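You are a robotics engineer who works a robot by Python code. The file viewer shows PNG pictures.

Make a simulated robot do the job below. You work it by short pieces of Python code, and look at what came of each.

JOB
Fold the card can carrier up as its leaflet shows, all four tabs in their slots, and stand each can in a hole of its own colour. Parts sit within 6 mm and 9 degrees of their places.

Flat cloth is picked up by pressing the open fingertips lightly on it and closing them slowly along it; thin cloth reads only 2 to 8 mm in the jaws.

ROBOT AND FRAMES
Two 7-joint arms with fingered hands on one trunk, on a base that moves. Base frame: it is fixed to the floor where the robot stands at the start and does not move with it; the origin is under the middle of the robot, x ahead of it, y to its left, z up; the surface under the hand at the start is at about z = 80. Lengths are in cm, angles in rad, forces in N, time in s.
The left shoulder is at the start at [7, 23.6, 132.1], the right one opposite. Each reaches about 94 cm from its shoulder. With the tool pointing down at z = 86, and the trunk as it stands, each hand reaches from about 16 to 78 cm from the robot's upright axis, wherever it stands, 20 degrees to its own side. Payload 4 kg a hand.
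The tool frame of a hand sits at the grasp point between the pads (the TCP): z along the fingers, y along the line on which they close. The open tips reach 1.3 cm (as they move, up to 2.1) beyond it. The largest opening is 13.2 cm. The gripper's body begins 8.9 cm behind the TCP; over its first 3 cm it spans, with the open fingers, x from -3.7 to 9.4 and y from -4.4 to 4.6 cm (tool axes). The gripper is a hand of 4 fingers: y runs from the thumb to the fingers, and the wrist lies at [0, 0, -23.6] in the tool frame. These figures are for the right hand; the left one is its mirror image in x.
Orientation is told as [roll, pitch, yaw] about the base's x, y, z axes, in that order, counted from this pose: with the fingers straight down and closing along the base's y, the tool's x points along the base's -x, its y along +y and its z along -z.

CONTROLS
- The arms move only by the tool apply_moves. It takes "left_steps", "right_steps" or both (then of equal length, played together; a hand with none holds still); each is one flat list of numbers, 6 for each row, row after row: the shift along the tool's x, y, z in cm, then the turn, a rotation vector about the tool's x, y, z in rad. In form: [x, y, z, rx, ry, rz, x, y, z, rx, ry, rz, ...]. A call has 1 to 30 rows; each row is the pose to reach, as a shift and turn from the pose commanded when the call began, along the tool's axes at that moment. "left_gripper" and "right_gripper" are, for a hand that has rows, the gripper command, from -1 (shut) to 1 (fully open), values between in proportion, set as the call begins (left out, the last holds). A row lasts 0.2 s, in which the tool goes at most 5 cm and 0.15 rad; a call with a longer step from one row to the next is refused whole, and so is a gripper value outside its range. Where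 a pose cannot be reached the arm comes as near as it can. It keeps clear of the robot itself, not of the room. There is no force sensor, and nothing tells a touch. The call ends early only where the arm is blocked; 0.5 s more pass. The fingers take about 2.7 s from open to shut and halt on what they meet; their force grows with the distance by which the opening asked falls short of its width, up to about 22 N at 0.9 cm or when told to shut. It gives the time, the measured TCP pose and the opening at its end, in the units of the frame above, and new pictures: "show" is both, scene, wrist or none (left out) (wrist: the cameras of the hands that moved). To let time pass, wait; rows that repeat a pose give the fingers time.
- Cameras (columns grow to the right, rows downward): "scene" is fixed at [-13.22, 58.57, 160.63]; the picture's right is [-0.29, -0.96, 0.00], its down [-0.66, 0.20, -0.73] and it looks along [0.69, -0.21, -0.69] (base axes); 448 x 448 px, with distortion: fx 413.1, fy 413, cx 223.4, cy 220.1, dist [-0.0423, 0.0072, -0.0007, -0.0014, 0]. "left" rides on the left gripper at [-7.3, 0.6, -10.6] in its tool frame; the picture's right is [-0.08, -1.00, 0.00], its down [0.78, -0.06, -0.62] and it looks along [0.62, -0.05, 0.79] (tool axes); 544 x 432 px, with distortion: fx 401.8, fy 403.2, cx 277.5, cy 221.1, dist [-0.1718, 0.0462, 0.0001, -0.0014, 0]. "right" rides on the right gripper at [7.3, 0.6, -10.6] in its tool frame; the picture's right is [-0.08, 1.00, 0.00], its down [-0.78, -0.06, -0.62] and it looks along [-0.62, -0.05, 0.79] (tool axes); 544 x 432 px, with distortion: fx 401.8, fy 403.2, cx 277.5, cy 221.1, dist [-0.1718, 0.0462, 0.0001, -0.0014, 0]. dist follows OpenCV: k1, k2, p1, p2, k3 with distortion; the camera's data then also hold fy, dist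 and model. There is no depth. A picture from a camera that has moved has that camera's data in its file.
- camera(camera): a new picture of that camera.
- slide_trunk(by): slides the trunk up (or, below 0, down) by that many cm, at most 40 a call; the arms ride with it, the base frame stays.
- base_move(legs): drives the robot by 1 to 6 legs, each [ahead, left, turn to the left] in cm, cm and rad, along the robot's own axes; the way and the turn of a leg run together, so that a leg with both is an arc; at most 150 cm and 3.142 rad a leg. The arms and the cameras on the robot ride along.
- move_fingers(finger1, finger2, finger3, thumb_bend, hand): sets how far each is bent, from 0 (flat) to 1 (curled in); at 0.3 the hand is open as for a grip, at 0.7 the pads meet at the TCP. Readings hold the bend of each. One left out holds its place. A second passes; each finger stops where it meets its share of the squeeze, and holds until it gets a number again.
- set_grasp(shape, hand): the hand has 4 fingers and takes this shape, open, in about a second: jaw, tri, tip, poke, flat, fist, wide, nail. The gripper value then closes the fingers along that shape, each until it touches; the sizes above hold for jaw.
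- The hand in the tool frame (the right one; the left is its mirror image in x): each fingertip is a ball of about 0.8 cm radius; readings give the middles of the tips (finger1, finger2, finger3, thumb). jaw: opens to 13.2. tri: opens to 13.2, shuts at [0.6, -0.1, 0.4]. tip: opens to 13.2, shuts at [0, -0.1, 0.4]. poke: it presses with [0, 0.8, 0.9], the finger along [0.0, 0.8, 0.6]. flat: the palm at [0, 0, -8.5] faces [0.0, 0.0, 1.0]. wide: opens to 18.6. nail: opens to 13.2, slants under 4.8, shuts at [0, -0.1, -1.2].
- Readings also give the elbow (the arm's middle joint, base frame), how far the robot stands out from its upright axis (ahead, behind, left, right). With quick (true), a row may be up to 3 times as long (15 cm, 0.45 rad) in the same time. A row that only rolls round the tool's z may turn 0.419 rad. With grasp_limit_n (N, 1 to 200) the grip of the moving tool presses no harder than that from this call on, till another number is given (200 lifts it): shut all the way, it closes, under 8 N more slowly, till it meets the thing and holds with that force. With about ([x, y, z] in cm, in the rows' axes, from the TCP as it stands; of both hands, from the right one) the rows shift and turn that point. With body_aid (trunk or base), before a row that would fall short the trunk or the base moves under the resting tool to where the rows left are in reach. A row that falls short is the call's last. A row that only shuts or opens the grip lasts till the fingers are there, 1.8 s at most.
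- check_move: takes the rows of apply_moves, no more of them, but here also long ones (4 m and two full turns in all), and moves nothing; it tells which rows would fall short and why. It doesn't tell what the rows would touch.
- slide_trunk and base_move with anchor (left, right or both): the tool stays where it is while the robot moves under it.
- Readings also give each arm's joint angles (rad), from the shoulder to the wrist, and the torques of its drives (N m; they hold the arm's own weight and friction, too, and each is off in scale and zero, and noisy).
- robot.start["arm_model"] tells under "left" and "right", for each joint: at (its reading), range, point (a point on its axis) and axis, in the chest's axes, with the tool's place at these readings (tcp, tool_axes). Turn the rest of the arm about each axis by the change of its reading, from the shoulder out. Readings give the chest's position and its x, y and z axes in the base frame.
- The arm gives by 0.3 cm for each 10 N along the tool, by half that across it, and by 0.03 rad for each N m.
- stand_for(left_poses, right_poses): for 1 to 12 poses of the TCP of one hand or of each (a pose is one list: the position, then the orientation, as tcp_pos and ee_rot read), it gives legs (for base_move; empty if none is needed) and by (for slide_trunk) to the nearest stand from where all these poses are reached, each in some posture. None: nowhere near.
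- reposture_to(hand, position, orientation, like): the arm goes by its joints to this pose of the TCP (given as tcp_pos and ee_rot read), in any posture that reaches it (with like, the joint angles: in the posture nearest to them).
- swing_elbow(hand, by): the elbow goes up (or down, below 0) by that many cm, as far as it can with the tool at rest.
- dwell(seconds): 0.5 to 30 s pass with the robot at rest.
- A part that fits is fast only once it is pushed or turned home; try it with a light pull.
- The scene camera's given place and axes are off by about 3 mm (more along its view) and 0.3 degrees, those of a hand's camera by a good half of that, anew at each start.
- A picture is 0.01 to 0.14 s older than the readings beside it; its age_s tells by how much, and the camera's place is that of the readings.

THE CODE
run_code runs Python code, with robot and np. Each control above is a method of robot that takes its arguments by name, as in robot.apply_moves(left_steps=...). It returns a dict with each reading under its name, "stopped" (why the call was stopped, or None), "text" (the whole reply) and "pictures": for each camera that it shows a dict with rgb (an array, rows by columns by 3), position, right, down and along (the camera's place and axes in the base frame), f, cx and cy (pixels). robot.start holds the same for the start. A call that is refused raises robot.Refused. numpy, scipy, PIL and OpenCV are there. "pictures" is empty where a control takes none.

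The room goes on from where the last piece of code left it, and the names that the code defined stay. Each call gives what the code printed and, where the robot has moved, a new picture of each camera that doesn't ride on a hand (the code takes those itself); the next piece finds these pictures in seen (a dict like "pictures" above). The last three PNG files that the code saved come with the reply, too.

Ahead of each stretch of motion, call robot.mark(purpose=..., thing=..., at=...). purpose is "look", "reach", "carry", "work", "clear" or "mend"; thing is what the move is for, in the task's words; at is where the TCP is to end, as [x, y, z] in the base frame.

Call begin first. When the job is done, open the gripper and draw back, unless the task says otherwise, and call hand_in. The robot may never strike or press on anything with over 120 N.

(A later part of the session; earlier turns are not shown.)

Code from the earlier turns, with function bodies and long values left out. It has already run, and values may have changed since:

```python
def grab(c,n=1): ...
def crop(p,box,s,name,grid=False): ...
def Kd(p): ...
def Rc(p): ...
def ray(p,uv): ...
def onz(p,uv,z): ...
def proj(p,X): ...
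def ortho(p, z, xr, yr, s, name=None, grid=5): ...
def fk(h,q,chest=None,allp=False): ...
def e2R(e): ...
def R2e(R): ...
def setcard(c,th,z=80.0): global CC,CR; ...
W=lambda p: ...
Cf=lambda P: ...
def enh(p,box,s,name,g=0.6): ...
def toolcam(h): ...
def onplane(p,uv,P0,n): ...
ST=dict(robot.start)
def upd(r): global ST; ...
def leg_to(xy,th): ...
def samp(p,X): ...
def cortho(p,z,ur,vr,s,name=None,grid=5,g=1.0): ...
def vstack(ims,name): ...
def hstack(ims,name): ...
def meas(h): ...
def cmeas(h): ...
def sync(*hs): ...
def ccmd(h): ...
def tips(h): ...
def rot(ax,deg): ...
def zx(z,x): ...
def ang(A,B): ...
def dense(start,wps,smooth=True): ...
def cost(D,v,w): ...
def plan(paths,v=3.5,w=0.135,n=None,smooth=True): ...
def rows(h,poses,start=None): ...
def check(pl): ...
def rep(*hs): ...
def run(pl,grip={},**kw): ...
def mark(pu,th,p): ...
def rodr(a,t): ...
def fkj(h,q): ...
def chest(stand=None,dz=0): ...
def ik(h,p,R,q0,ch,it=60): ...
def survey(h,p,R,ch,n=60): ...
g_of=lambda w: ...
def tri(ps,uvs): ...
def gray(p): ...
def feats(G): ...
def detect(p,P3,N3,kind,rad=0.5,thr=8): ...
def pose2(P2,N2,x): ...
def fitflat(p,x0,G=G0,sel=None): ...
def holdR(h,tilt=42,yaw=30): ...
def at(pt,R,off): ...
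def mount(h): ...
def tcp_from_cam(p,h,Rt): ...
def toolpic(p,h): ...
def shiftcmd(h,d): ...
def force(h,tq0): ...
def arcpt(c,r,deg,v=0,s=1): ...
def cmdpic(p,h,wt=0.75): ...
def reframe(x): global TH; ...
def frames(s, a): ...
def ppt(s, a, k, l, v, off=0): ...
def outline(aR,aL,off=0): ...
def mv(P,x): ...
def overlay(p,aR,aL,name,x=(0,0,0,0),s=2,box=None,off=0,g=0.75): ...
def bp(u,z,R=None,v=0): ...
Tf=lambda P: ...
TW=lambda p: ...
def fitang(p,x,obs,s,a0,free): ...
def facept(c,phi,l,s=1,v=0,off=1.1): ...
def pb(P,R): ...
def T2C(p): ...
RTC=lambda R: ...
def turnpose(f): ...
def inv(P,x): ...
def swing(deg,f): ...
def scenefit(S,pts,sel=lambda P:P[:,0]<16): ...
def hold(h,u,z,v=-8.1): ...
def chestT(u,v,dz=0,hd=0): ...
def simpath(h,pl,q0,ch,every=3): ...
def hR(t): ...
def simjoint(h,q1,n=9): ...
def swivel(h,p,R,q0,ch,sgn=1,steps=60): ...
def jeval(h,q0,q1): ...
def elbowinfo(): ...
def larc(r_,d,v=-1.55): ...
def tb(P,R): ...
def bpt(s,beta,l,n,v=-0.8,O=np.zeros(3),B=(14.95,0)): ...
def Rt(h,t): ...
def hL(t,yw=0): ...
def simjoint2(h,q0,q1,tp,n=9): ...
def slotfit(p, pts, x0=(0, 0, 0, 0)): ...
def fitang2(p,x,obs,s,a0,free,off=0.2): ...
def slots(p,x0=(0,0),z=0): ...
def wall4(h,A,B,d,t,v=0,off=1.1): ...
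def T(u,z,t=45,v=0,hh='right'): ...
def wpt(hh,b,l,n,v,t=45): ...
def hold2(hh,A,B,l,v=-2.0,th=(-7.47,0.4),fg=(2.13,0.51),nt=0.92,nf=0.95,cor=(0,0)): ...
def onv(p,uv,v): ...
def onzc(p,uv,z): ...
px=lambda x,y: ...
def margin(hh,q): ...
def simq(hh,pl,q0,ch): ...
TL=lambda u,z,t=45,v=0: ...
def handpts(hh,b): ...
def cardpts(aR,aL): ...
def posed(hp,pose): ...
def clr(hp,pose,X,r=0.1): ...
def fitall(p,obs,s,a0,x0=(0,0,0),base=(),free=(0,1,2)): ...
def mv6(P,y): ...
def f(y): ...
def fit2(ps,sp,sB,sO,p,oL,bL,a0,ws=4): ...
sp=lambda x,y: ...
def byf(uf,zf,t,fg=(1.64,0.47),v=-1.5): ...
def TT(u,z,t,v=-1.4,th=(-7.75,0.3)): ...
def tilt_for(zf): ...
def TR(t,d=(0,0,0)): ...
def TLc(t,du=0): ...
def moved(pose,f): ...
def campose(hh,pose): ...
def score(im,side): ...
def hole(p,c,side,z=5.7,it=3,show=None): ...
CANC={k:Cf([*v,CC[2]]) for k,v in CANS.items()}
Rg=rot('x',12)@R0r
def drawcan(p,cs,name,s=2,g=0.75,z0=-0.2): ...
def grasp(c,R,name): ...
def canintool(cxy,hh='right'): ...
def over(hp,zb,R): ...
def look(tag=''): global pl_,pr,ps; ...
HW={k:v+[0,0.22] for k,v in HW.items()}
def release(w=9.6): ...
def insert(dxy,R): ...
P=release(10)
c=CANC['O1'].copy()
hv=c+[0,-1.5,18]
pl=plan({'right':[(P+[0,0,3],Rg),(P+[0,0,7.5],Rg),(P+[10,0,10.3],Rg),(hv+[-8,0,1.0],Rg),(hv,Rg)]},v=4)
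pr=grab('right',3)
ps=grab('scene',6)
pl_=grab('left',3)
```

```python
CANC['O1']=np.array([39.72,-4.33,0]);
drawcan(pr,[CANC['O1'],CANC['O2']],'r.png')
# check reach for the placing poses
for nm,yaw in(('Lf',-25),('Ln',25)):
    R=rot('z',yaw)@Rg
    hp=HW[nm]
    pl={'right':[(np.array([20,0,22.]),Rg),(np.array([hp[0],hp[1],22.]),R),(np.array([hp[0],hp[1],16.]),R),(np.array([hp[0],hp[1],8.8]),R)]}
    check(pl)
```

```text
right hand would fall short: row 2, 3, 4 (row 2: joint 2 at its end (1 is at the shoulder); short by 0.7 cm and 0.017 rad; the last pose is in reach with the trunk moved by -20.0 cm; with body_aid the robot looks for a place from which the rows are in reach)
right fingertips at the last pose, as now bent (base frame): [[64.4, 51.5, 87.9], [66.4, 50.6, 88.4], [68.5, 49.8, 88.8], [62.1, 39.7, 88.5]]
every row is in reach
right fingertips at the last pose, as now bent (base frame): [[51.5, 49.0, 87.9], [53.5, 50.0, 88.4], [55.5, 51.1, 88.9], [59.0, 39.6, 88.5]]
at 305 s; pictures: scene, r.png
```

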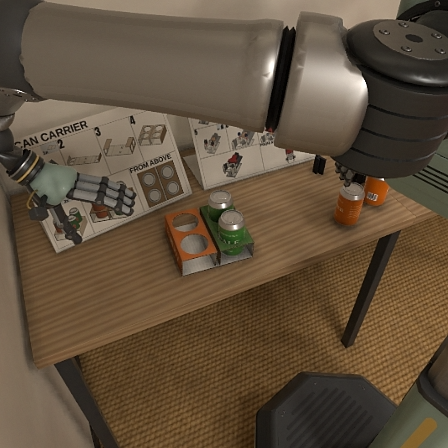

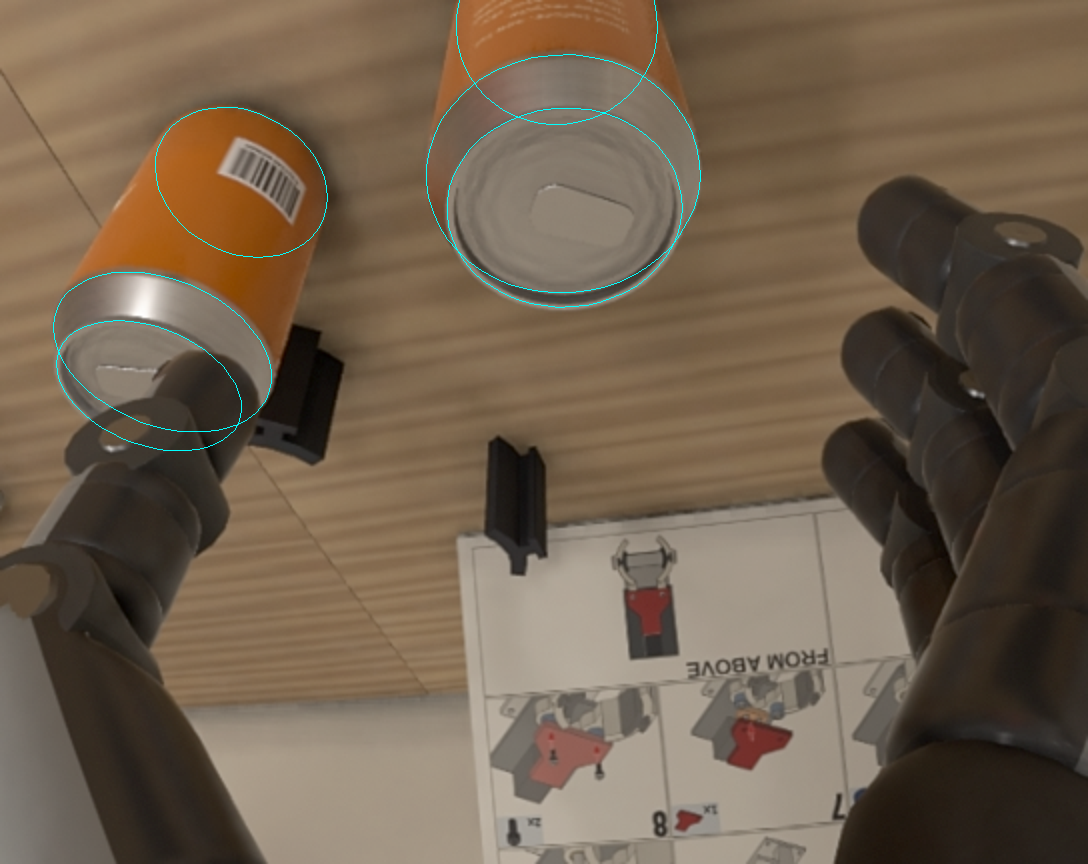

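```python
for nm,yaw in(('Lf',0),('Lf',20),('Lf',30),('Lf',40),('Ln',25),('Ln',-30)):
    R=rot('z',yaw)@Rg
    hp=HW[nm]
    pl={'right':[(np.array([20,0,22.]),rot('z',yaw/2)@Rg),(np.array([hp[0],hp[1],22.]),R),(np.array([hp[0],hp[1],16.]),R),(np.array([hp[0],hp[1],12.]),R),(np.array([hp[0]-.5,hp[1]+.5,8.8]),R)]}
    print(nm,yaw);check(pl)
print(ST.keys())
print(robot.start['arm_model']['right'])
```

```text
Lf 0
right hand would fall short: row 4, 5 (row 4: the arm would meet the robot's body; short by 0.4 cm and 0.0 rad; the last pose is in reach with the trunk moved by -5.0 cm; with body_aid the robot looks for a place from which the rows are in reach)
right fingertips at the last pose, as now bent (base frame): [[62.2, 51.5, 87.9], [64.4, 51.6, 88.4], [66.7, 51.7, 88.8], [65.1, 39.8, 88.4]]
Lf 20
every row is in reach
right fingertips at the last pose, as now bent (base frame): [[60.4, 50.3, 87.9], [62.5, 51.2, 88.4], [64.5, 52.1, 88.8], [67.1, 40.3, 88.4]]
Lf 30
every row is in reach
right fingertips at the last pose, as now bent (base frame): [[59.7, 49.5, 87.9], [61.6, 50.7, 88.4], [63.5, 52.0, 88.8], [68.0, 40.8, 88.4]]
Lf 40
every row is in reach
right fingertips at the last pose, as now bent (base frame): [[59.1, 48.6, 87.9], [60.8, 50.1, 88.4], [62.4, 51.7, 88.8], [68.8, 41.5, 88.4]]
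Ln 25
every row is in reach
right fingertips at the last pose, as now bent (base frame): [[52.0, 49.5, 87.9], [53.9, 50.5, 88.4], [55.9, 51.6, 88.9], [59.5, 40.1, 88.5]]
Ln -30
right hand would fall short: row 2, 3, 4, 5 (row 2: joint 2, 5 at its end (1 is at the shoulder); short by 0.6 cm and 0.0 rad; no clear posture reaches the last pose from here; it does with the base 7.1 cm ahead and 7.1 to the left; it does with the tool turned by [0.244, 0.087, 0.035] rad about the base axes; with body_aid the robot looks for a place from which the rows are in reach)
right fingertips at the last pose, as now bent (base frame): [[57.3, 51.5, 87.9], [59.3, 50.5, 88.4], [61.3, 49.5, 88.8], [54.0, 40.0, 88.5]]
dict_keys(['stopped', 'text', 'time_s', 'left_tcp_pos', 'left_ee_rot', 'left_grip_width', 'left_shape', 'left_bend', 'left_fingertips', 'left_joint angles', 'left_joint torques', 'left_elbow', 'right_tcp_pos', 'right_ee_rot', 'right_grip_width', 'right_shape', 'right_bend', 'right_fingertips', 'right_joint angles', 'right_joint torques', 'right_elbow', 'trunk travel left (down, up)', 'robot x, y, heading', 'stands out', 'chest position', 'chest axes', 'pictures', 'arm_model', "right joints allow a turn about the tool's z of", "left joints allow a turn about the tool's z of"])
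{'at': [1.75074, 0.64734, -1.76086, 1.77797, -1.46154, 0.1213, 1.12417], 'range': [[-1.15192, 2.96706], [-0.40143, 2.56563], [-2.56563, 2.56563], [0.03491, 2.51327], [-1.46608, 1.46608], [-2.00713, 2.00713], [-3.00197, 3.00197]], 'point': [[6.53, -16.26, 0.05], [6.53, -23.58, 0.05], [14.7, -29.87, 1.56], [35.71, -42.08, 4.85], [50.91, -18.47, 2.29], [51.81, -18.88, -5.5], [51.84, -18.88, -11.0]], 'axis': [[0.0, -1.0, -0.0003], [0.1825, 0.0003, -0.9832], [0.7843, -0.6032, 0.1454], [-0.0671, 0.1505, 0.9863], [0.8944, -0.4291, 0.1263], [0.4323, 0.9017, 0.0025], [0.0059, -0.0001, -1.0]], 'slides': [False, False, False, False, False, False, False], 'tcp': [51.95, -18.89, -29.13], 'tool_axes': [[-1.0, 0.0003, -0.0059], [0.0003, 1.0, -0.0001], [0.0059, -0.0001, -1.0]]}
at 305 s; pictures: scene
```

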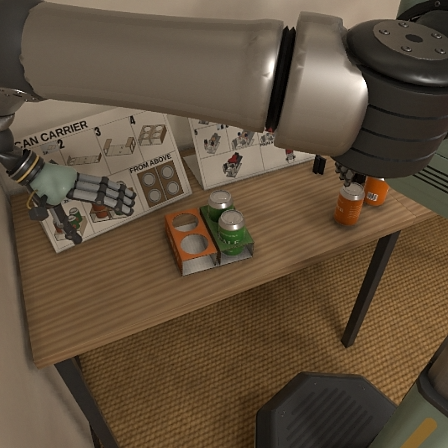

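```python
c=CANC['O1']
g=grasp(c,Rg,'orange can')
CB=canintool(c[:2]+[0.02,-0.03]);print(CB)
Ry=lambda a:rot('z',a)@Rg
Ro=Ry(30)
hp=np.array([-4.51,4.28])-[0.15,0.15]
wp=[(g+[0,0,3],Rg),(g+[-5,1,8],Ry(3)),over((20,0),12.6,Ry(13)),over((10,2.3),13.5,Ry(21)),over((1,3.8),13.4,Ry(28)),over(hp+[0.9,-0.05],12.2,Ro),over(hp,9.8,Ro),over(hp,7.3,Ro)]
pl=plan({'right':wp},v=3.5)
for p,R in pl['right']: print(p+R@CB)
check(pl)
pr=grab('right',3);P,R=cmeas('right');drawcan(pr,[P+R@CB],'r.png',z0=0)
```

```text
right tcp [39.8  -4.46  8.67] err [ 0.16 -0.04 -0.03] rerr [-0.2   0.   -0.01] elbow [63.8  -0.85 54.54] w 10.02 q [1.227, 0.922, -2.147, 2.147, -0.86, -0.815, 1.412]
   tips(tool) [[2.36, 5.78, 0.54], [-0.04, 5.84, 0.51], [-2.35, 5.77, 0.61], [0.0, -6.09, 0.33]] tq [12.86, 4.16, 5.21, 4.56, 0.04, -0.12, -0.06]
right tcp [39.79 -4.48  8.66] err [ 0.15 -0.06 -0.04] rerr [-0.08  0.11 -0.05] elbow [63.8  -0.85 54.54] w 5.47 q [1.227, 0.923, -2.147, 2.147, -0.859, -0.815, 1.41]
   tips(tool) [[2.31, 3.2, 0.54], [0.0, 4.06, 0.53], [-2.3, 3.3, 0.58], [0.04, -3.73, 0.34]] tq [12.54, 5.2, 4.54, 4.79, 0.11, -0.12, -0.06]
[0.55, 0.5, 0.55, 0.53] [[36.58 -6.63  7.66]
 [35.72 -4.37  8.15]
 [36.49 -2.11  8.57]
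 [43.52 -4.45  8.31]]
[1.71 0.03 8.69]
[39.61 -4.29  1.58]
[38.71 -4.11  4.81]
[36.05 -3.59  6.98]
[33.06 -2.96  8.65]
[29.93 -2.27 10.02]
[26.71 -1.54 11.12]
[23.42 -0.78 11.98]
[20.08 -0.02 12.59]
[16.71  0.78 13.03]
[13.34  1.59 13.37]
[ 9.94  2.31 13.5 ]
[ 6.52  2.98 13.49]
[ 3.08  3.57 13.44]
[-0.38  3.9  13.28]
[-3.68  4.08 12.26]
[-4.66  4.13  9.04]
[-4.66  4.13  7.3 ]
every row is in reach
right fingertips at the last pose, as now bent (base frame): [[60.4, 46.8, 95.2], [61.8, 48.8, 95.7], [64.2, 49.4, 96.2], [66.1, 42.3, 95.9]]
at 310 s; pictures: scene, r.png
```

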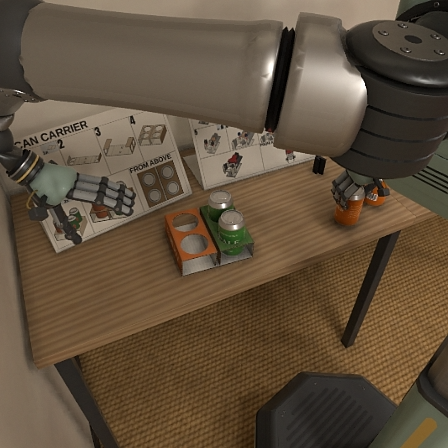

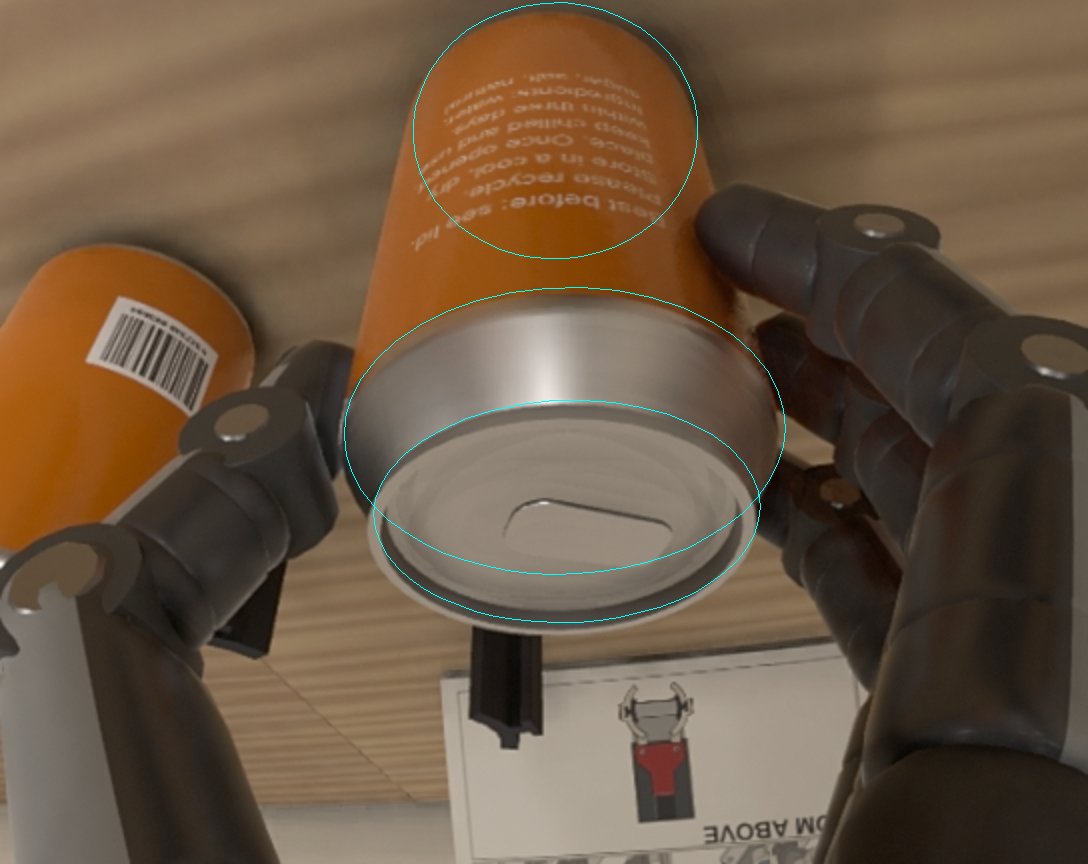

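```python
mark('carry','orange can',over(hp,0.0,Ro)[0])
run(pl)
look()
```

```text
right tcp [-4.66  3.9  16.1 ] err [-0.09 -0.13 -0.06] rerr [-0.39  0.16 -0.09] elbow [25.23 -3.12 58.43] w 5.43 q [1.456, -0.234, -2.014, 1.023, -1.063, -0.077, 1.152]
   tips(tool) [[2.28, 3.08, 0.5], [-0.02, 4.05, 0.47], [-2.3, 3.3, 0.58], [0.04, -3.73, 0.34]] tq [23.0, 0.69, 7.52, -0.26, 0.48, -0.16, 0.07]
can bottom [-4.78  3.94  7.24]
{'Rn': None, 'Rf': None, 'Ln': None, 'Lf': array([-4.5 ,  4.3 ,  3.45, 22.  ,  0.02])}
at 314 s; pictures: scene, r.png, s.png, l.png
```

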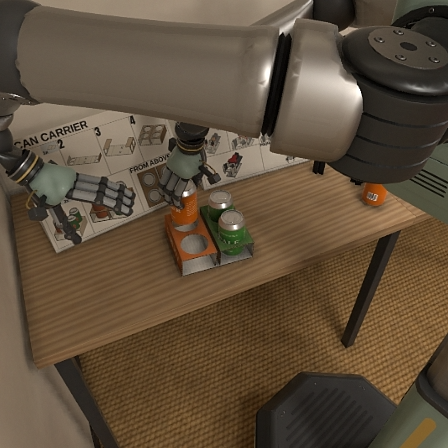

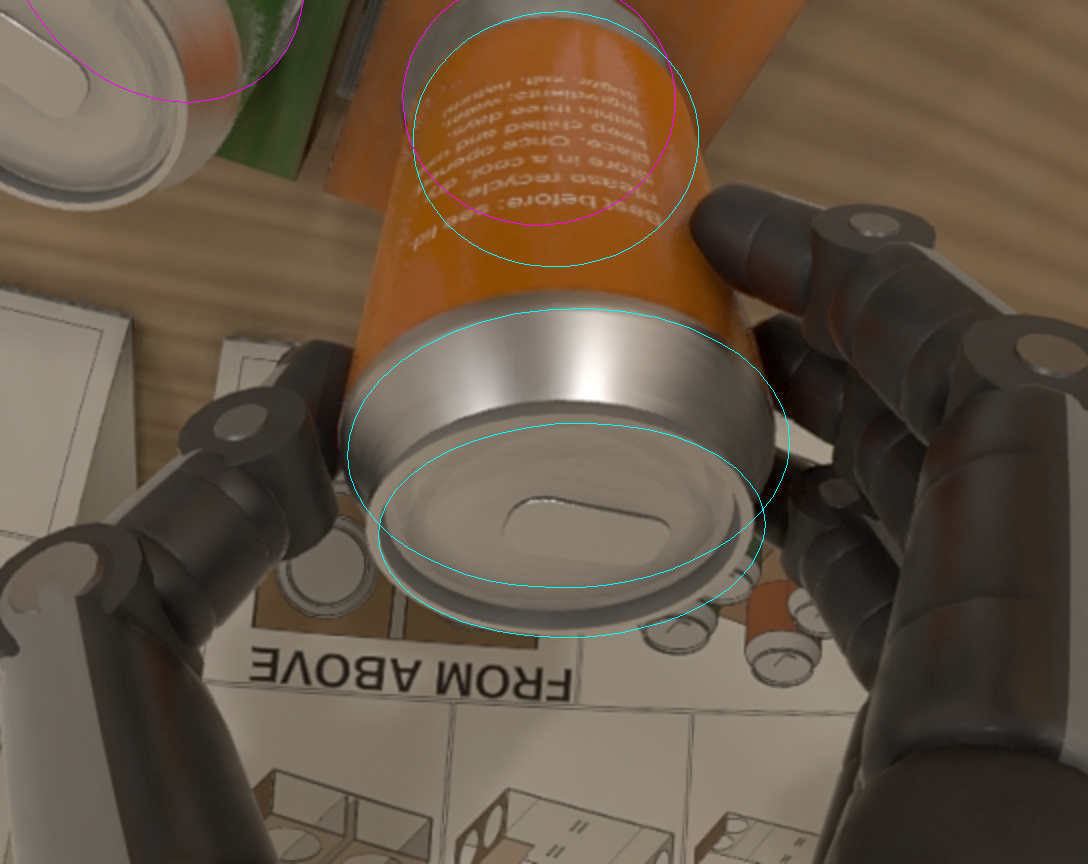

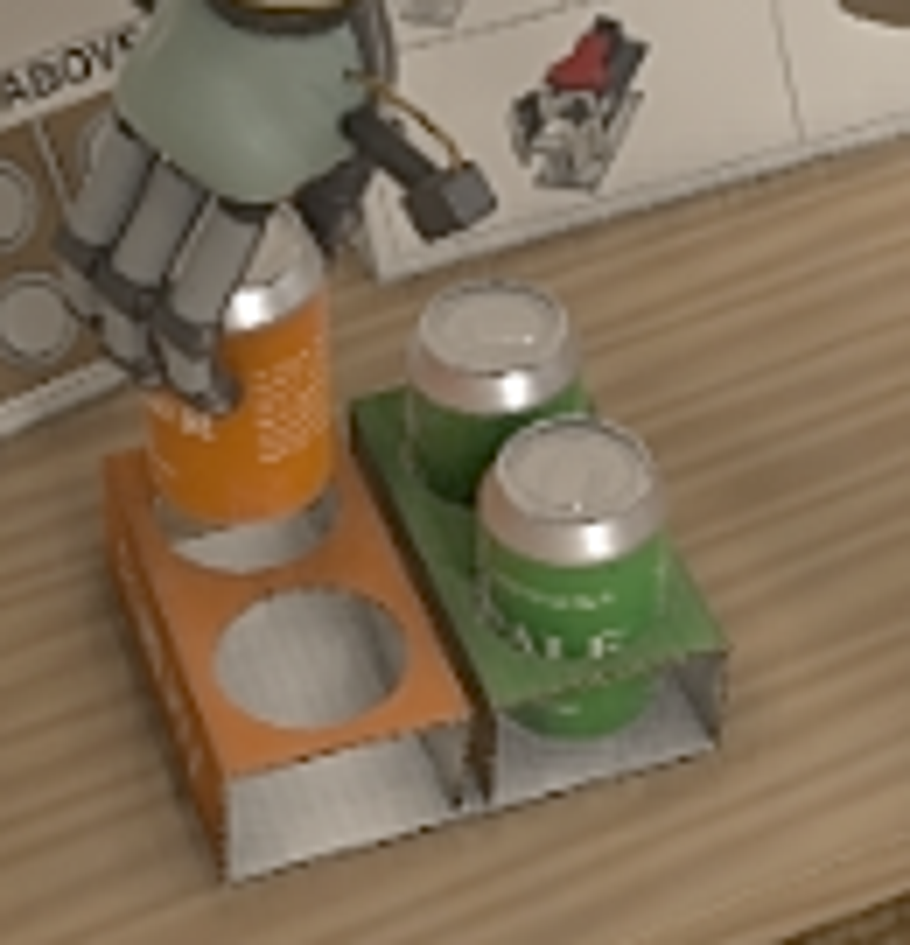

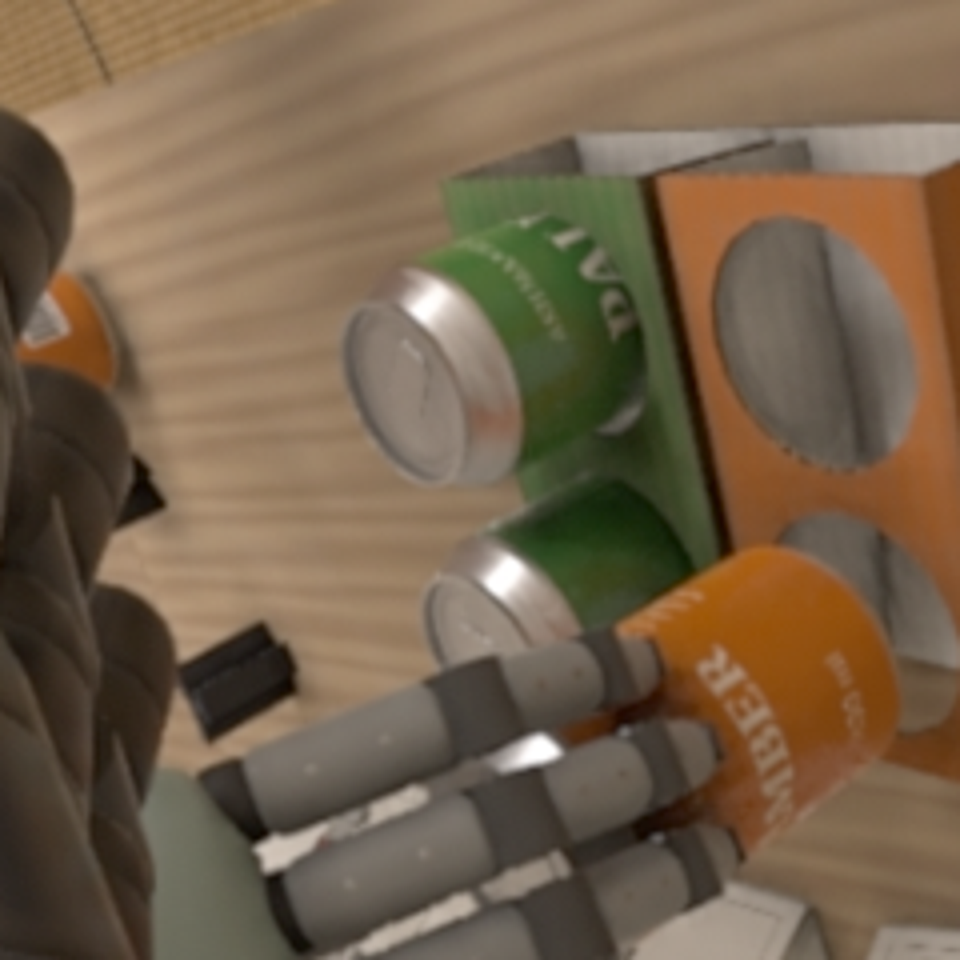

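```python
ok=insert((0.2,0.2),Ro);print(ok)
look()
```

```text
right tcp [-4.18  4.1  12.97] err [ 0.19 -0.13  0.11] rerr [-0.34  0.32 -0.01] elbow [24.59 -3.76 56.2 ] w 5.43 q [1.393, -0.244, -2.047, 0.96, -1.014, -0.089, 1.114]
   tips(tool) [[2.28, 3.08, 0.5], [-0.02, 4.05, 0.47], [-2.3, 3.3, 0.58], [0.04, -3.73, 0.34]] tq [22.88, -0.23, 6.81, -0.34, 0.13, -0.23, -0.01]
right tcp [-4.4   4.21  8.91] err [-0.03 -0.01  0.05] rerr [-0.2   0.4  -0.12] elbow [24.38 -5.76 53.09] w 5.45 q [1.283, -0.279, -2.051, 0.81, -0.974, -0.119, 1.016]
   tips(tool) [[2.28, 3.08, 0.5], [-0.02, 4.05, 0.47], [-2.3, 3.3, 0.58], [0.04, -3.73, 0.34]] tq [18.15, -1.82, 4.28, 0.64, -0.38, 0.4, -0.09]
True
can bottom [-4.56  4.29  0.05]
{'Rn': None, 'Rf': array([ 5.09,  4.51,  3.45, 17.  ,  0.02]), 'Ln': None, 'Lf': None}
at 317 s; pictures: scene, r.png, s.png, l.png
```

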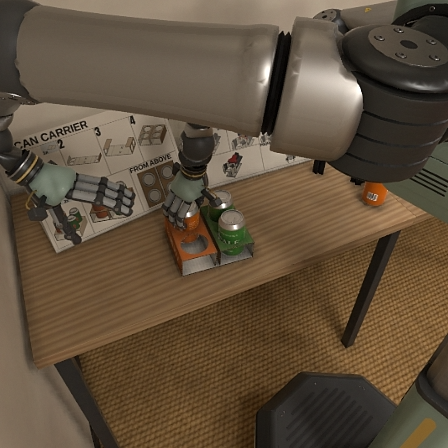

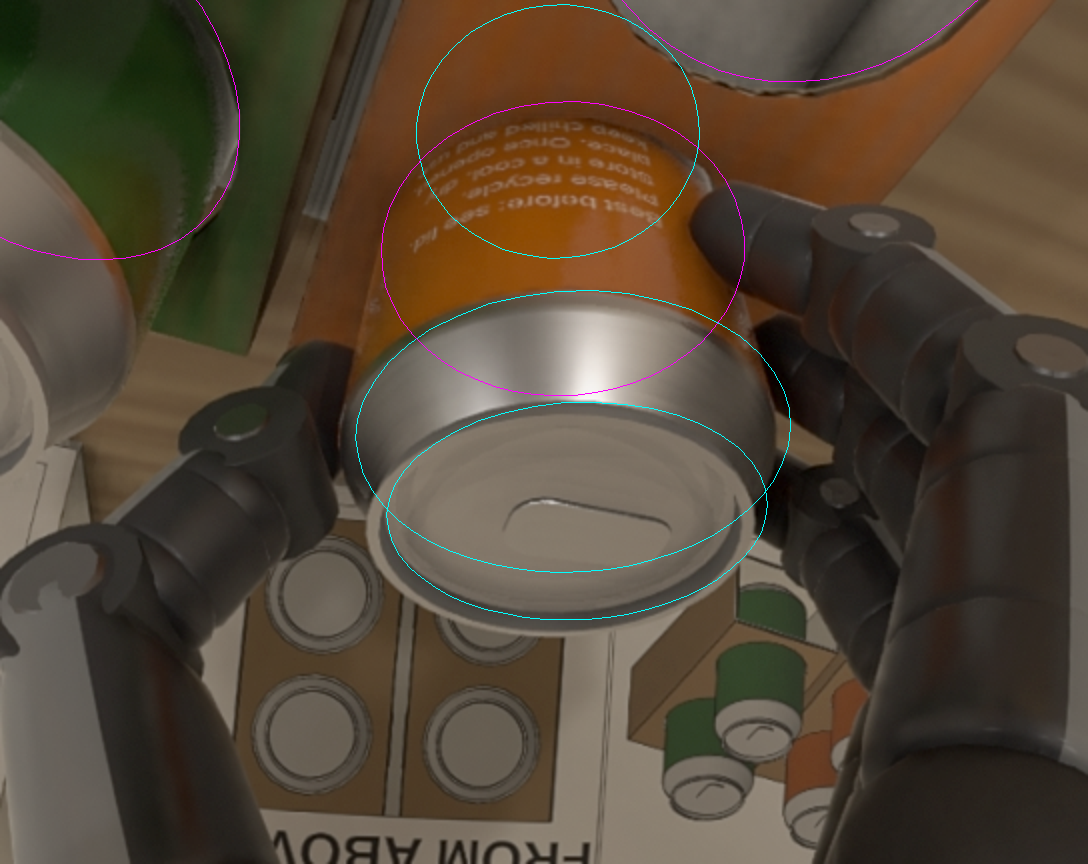

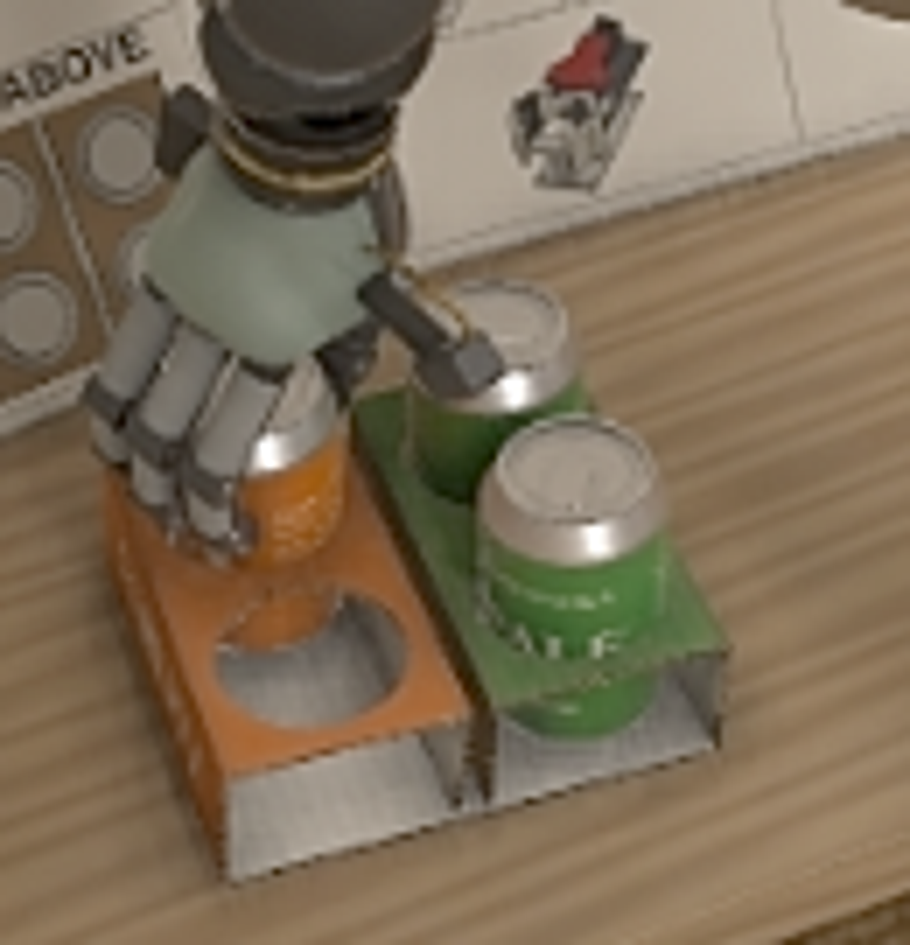

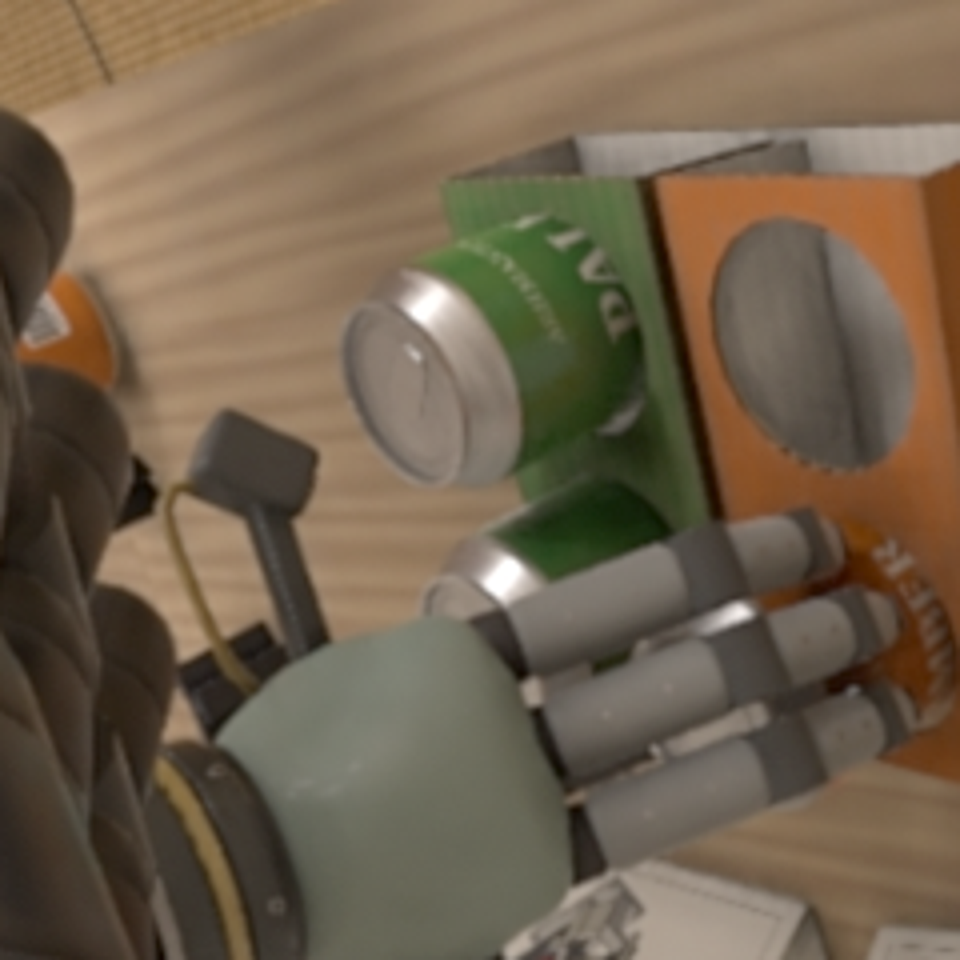

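```python
P=release(8.6)
c=CANC['O2'].copy()
hv=c+[0,-1.5,18]
pl=plan({'right':[(P+[0,0,3],Ro),(P+[0,0,7.5],Ro),(P+[9,-0.7,10.5],Ry(25)),(np.array([25,1,20.]),Ry(13)),(hv+[-9,0.3,1.0],Ry(3)),(hv,Rg)]},v=4)
rowsA={'right':pl['right'][:3]};rowsB={'right':pl['right'][3:]}
for p,R in pl['right'][:6]: print(p)
check(pl)
pr=grab('right',3);enh(pr,(0,0,544,432),2,'r.png',0.75)
```

```text
right tcp [-4.19  4.12  8.78] err [ 0.18 -0.11 -0.08] rerr [-0.19  0.28  0.08] elbow [24.   -5.67 52.65] w 8.73 q [1.278, -0.281, -2.054, 0.803, -0.972, -0.117, 1.012]
   tips(tool) [[2.31, 5.14, 0.59], [-0.04, 5.33, 0.55], [-2.32, 5.12, 0.48], [0.0, -5.23, 0.34]] tq [20.91, -2.04, 5.52, 0.31, 0.37, 0.02, -0.05]
[-4.37  4.23 10.78]
[-4.37  4.23 14.61]
[-2.92  4.12 17.72]
[ 0.74  3.85 18.81]
[ 4.52  3.54 19.35]
[ 8.33  3.14 19.58]
every row is in reach
right fingertips at the last pose, as now bent (base frame): [[59.5, -6.6, 96.9], [61.7, -6.2, 97.5], [64.0, -6.3, 98.0], [62.3, -16.7, 97.6]]
at 319 s; pictures: scene, r.png
```

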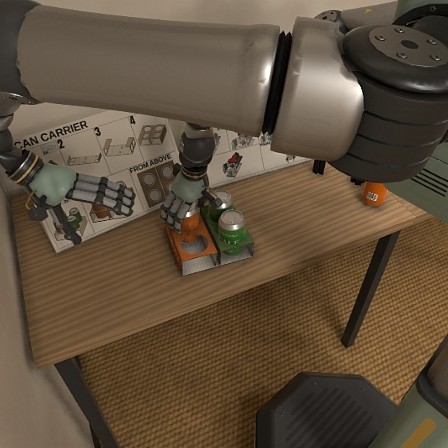

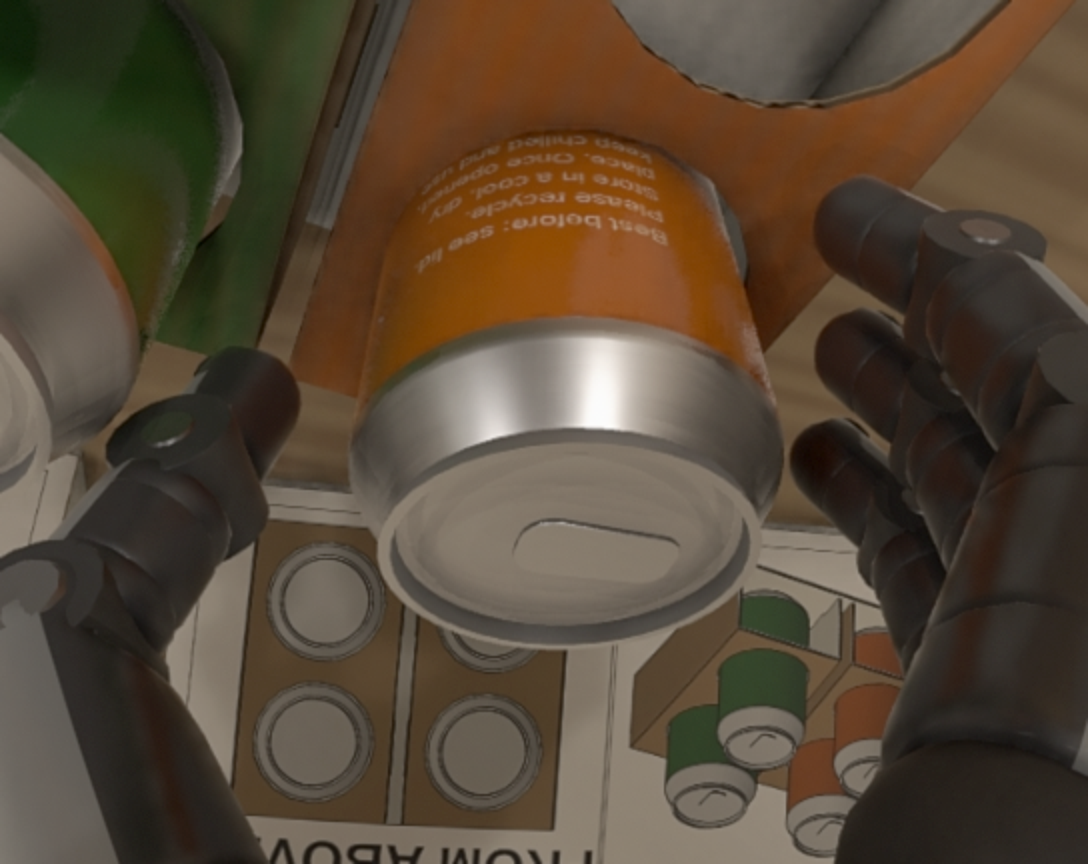

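```python
mark('reach','orange can',hv)
run(pl,{'right':g_of(10)})
pr=grab('right',3);drawcan(pr,[CANC['O2']],'r.png')
ps=grab('scene',6);enh(ps,(150,150,280,285),7,'s.png',0.7)
pl_=grab('left',3);enh(pl_,(60,60,340,300),4,'l.png',0.7)
```

```text
right tcp [52.17 -1.44 18.02] err [ 0.08 -0.14  0.02] rerr [-0.2   0.   -0.01] elbow [ 77.78 -14.03  61.06] w 9.91 q [1.47, 1.532, -2.093, 2.346, -0.977, -0.604, 1.019]
   tips(tool) [[2.31, 5.69, 0.6], [0.05, 5.7, 0.66], [-2.29, 5.8, 0.62], [-0.02, -5.96, 0.37]] tq [7.16, 3.2, 5.84, 3.45, 0.21, 0.08, -0.04]
at 323 s; pictures: scene, r.png, s.png, l.png
```

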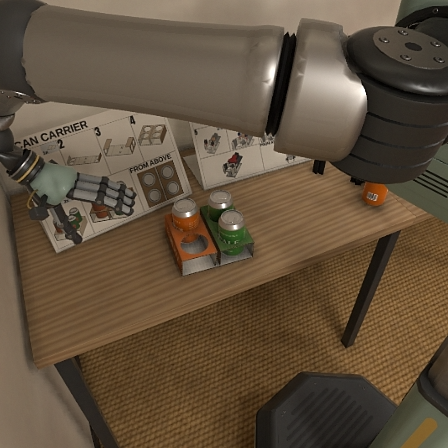

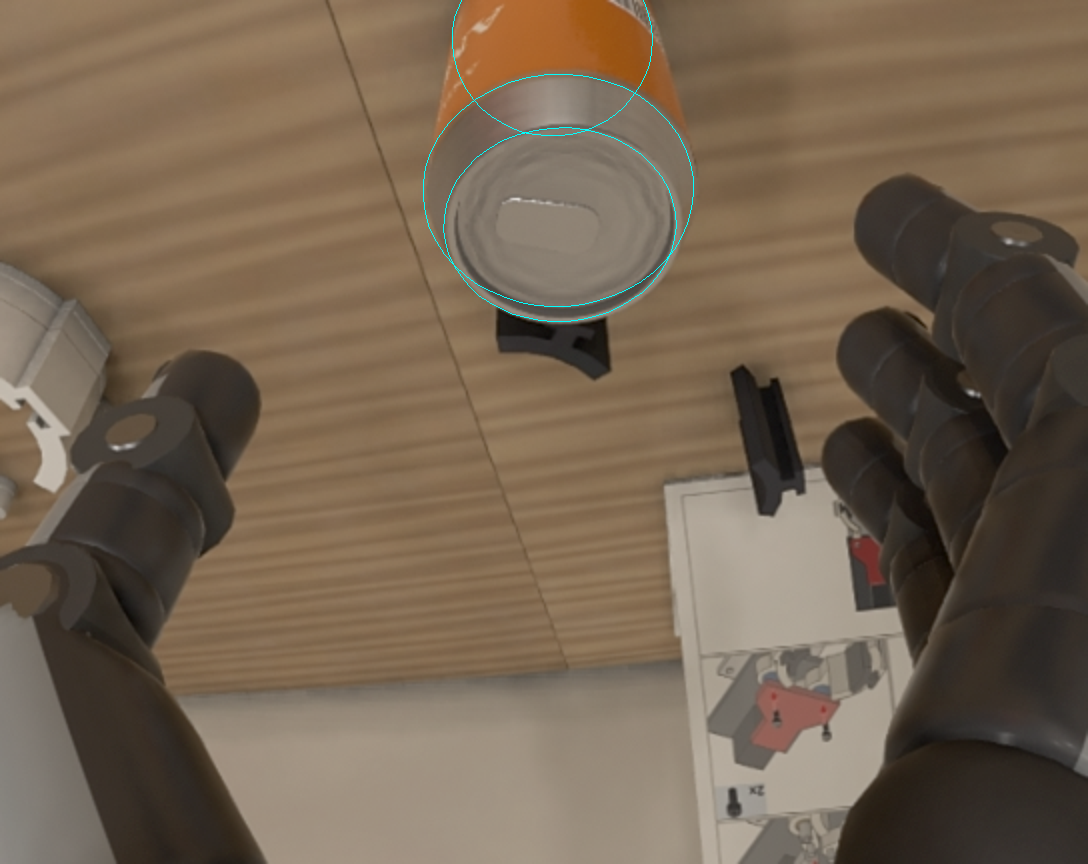

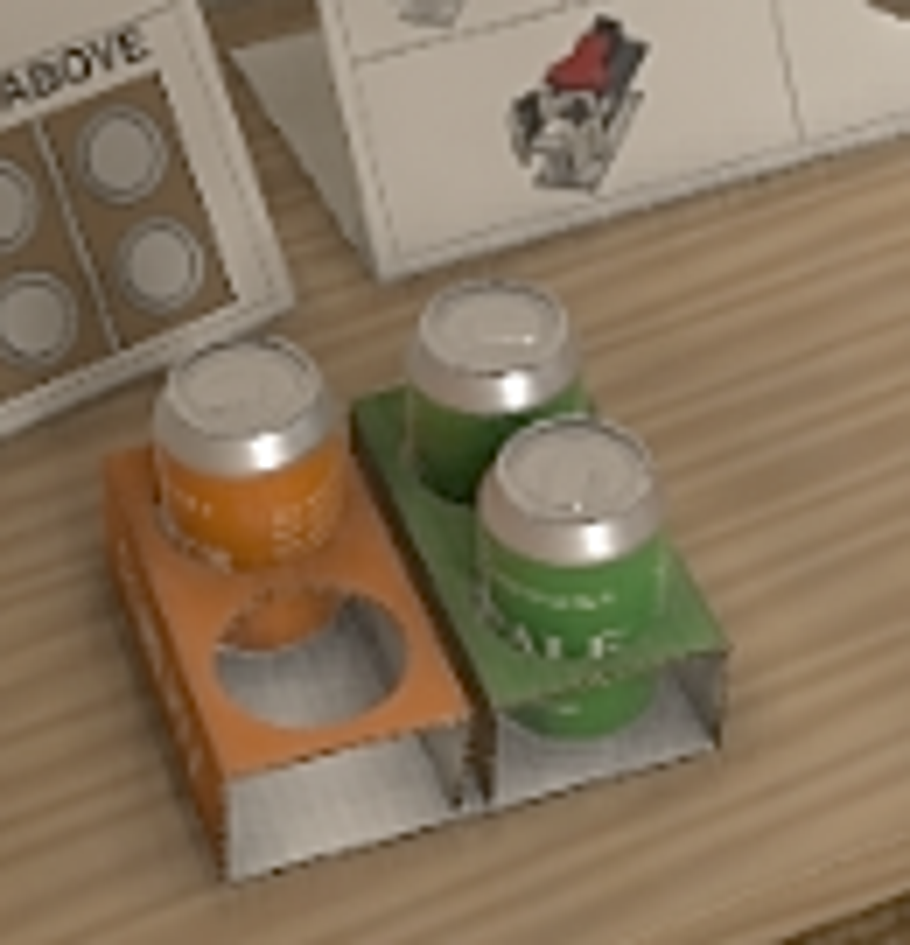

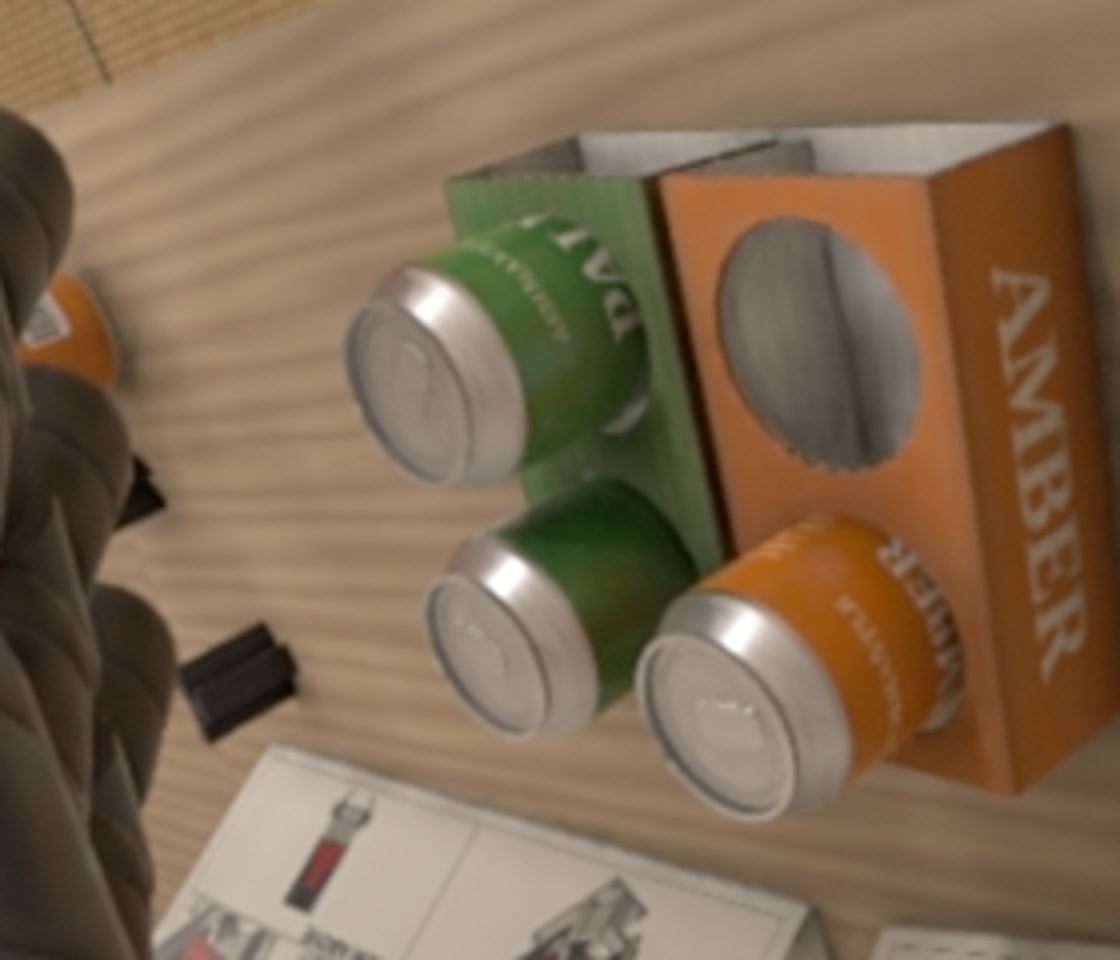

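```python
CANC['O2']=np.array([52.02,0.19,0]);c=CANC['O2']
g=grasp(c,Rg,'orange can')
CB=canintool(c[:2]+[0.02,-0.03]);print(CB)
hp=np.array([-4.53,-3.86])-[0.1,0.1]
wp=[(g+[0,0,3],Rg),(g+[-5,-0.5,7.5],Ry(2)),over((32,-1.5),11.3,Ry(10)),over((20,-2.6),13,Ry(17)),over((10,-3.4),13.5,Ry(23)),over((1,-3.9),13.4,Ry(28.5)),over(hp+[0.9,-0.0],12.2,Ro),over(hp,9.8,Ro),over(hp,7.3,Ro)]
pl=plan({'right':wp},v=3.5)
check(pl)
check({'right':[over((20,-2.6),13,Ry(17)),over(hp,13,Ro),over(hp,7,Ro),over(hp,3,Ro),over(hp,0,Ro)]})
if 5.2<ST['right_grip_width']<5.9:
    mark('carry','orange can',over(hp,0.0,Ro)[0])
    run(pl)
look()
```

```text
right tcp [52.06  0.04  8.76] err [ 0.12 -0.06  0.06] rerr [-0.2   0.   -0.13] elbow [74.57 -9.68 58.28] w 9.91 q [1.255, 1.344, -2.168, 2.096, -0.609, -0.634, 0.857]
   tips(tool) [[2.31, 5.69, 0.6], [0.05, 5.7, 0.66], [-2.29, 5.8, 0.62], [-0.02, -5.96, 0.37]] tq [9.11, 6.45, 5.09, 4.21, 0.44, 0.15, -0.02]
right tcp [52.1   0.03  8.73] err [ 0.16 -0.07  0.03] rerr [-0.31  0.11 -0.05] elbow [74.57 -9.68 58.28] w 5.45 q [1.253, 1.346, -2.168, 2.094, -0.606, -0.632, 0.855]
   tips(tool) [[2.28, 3.22, 0.45], [-0.04, 4.15, 0.48], [-2.26, 3.37, 0.47], [0.01, -3.6, 0.29]] tq [8.94, 6.75, 5.08, 3.83, 0.39, 0.0, -0.11]
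[0.55, 0.5, 0.54, 0.54] [[48.88 -2.11  7.83]
 [47.95  0.17  8.28]
 [48.73  2.34  8.73]
 [55.7   0.07  8.44]]
[1.68 0.04 8.77]
every row is in reach
right fingertips at the last pose, as now bent (base frame): [[52.3, 46.3, 95.3], [53.7, 48.3, 95.8], [56.0, 48.9, 96.3], [57.9, 41.8, 96.0]]
every row is in reach
right fingertips at the last pose, as now bent (base frame): [[52.3, 46.3, 88.0], [53.7, 48.3, 88.5], [56.0, 48.9, 89.0], [57.9, 41.8, 88.7]]
right tcp [-4.22 -4.24 16.21] err [ 0.28 -0.15 -0.02] rerr [-0.09  0.34 -0.32] elbow [24.36 -3.74 58.9 ] w 5.45 q [1.447, -0.255, -1.997, 1.243, -1.112, -0.201, 1.368]
   tips(tool) [[2.28, 3.22, 0.45], [-0.04, 4.15, 0.48], [-2.26, 3.37, 0.47], [0.01, -3.6, 0.29]] tq [21.0, 0.17, 8.35, 0.63, 0.28, -0.23, -0.04]
can bottom [-4.4  -4.12  7.28]
{'Rn': None, 'Rf': array([ 5.1 ,  4.36,  3.45, 15.  ,  0.01]), 'Ln': array([-4.58, -3.89,  3.45, 19.  ,  0.02]), 'Lf': None}
at 333 s; pictures: scene, r.png, s.png, l.png
```

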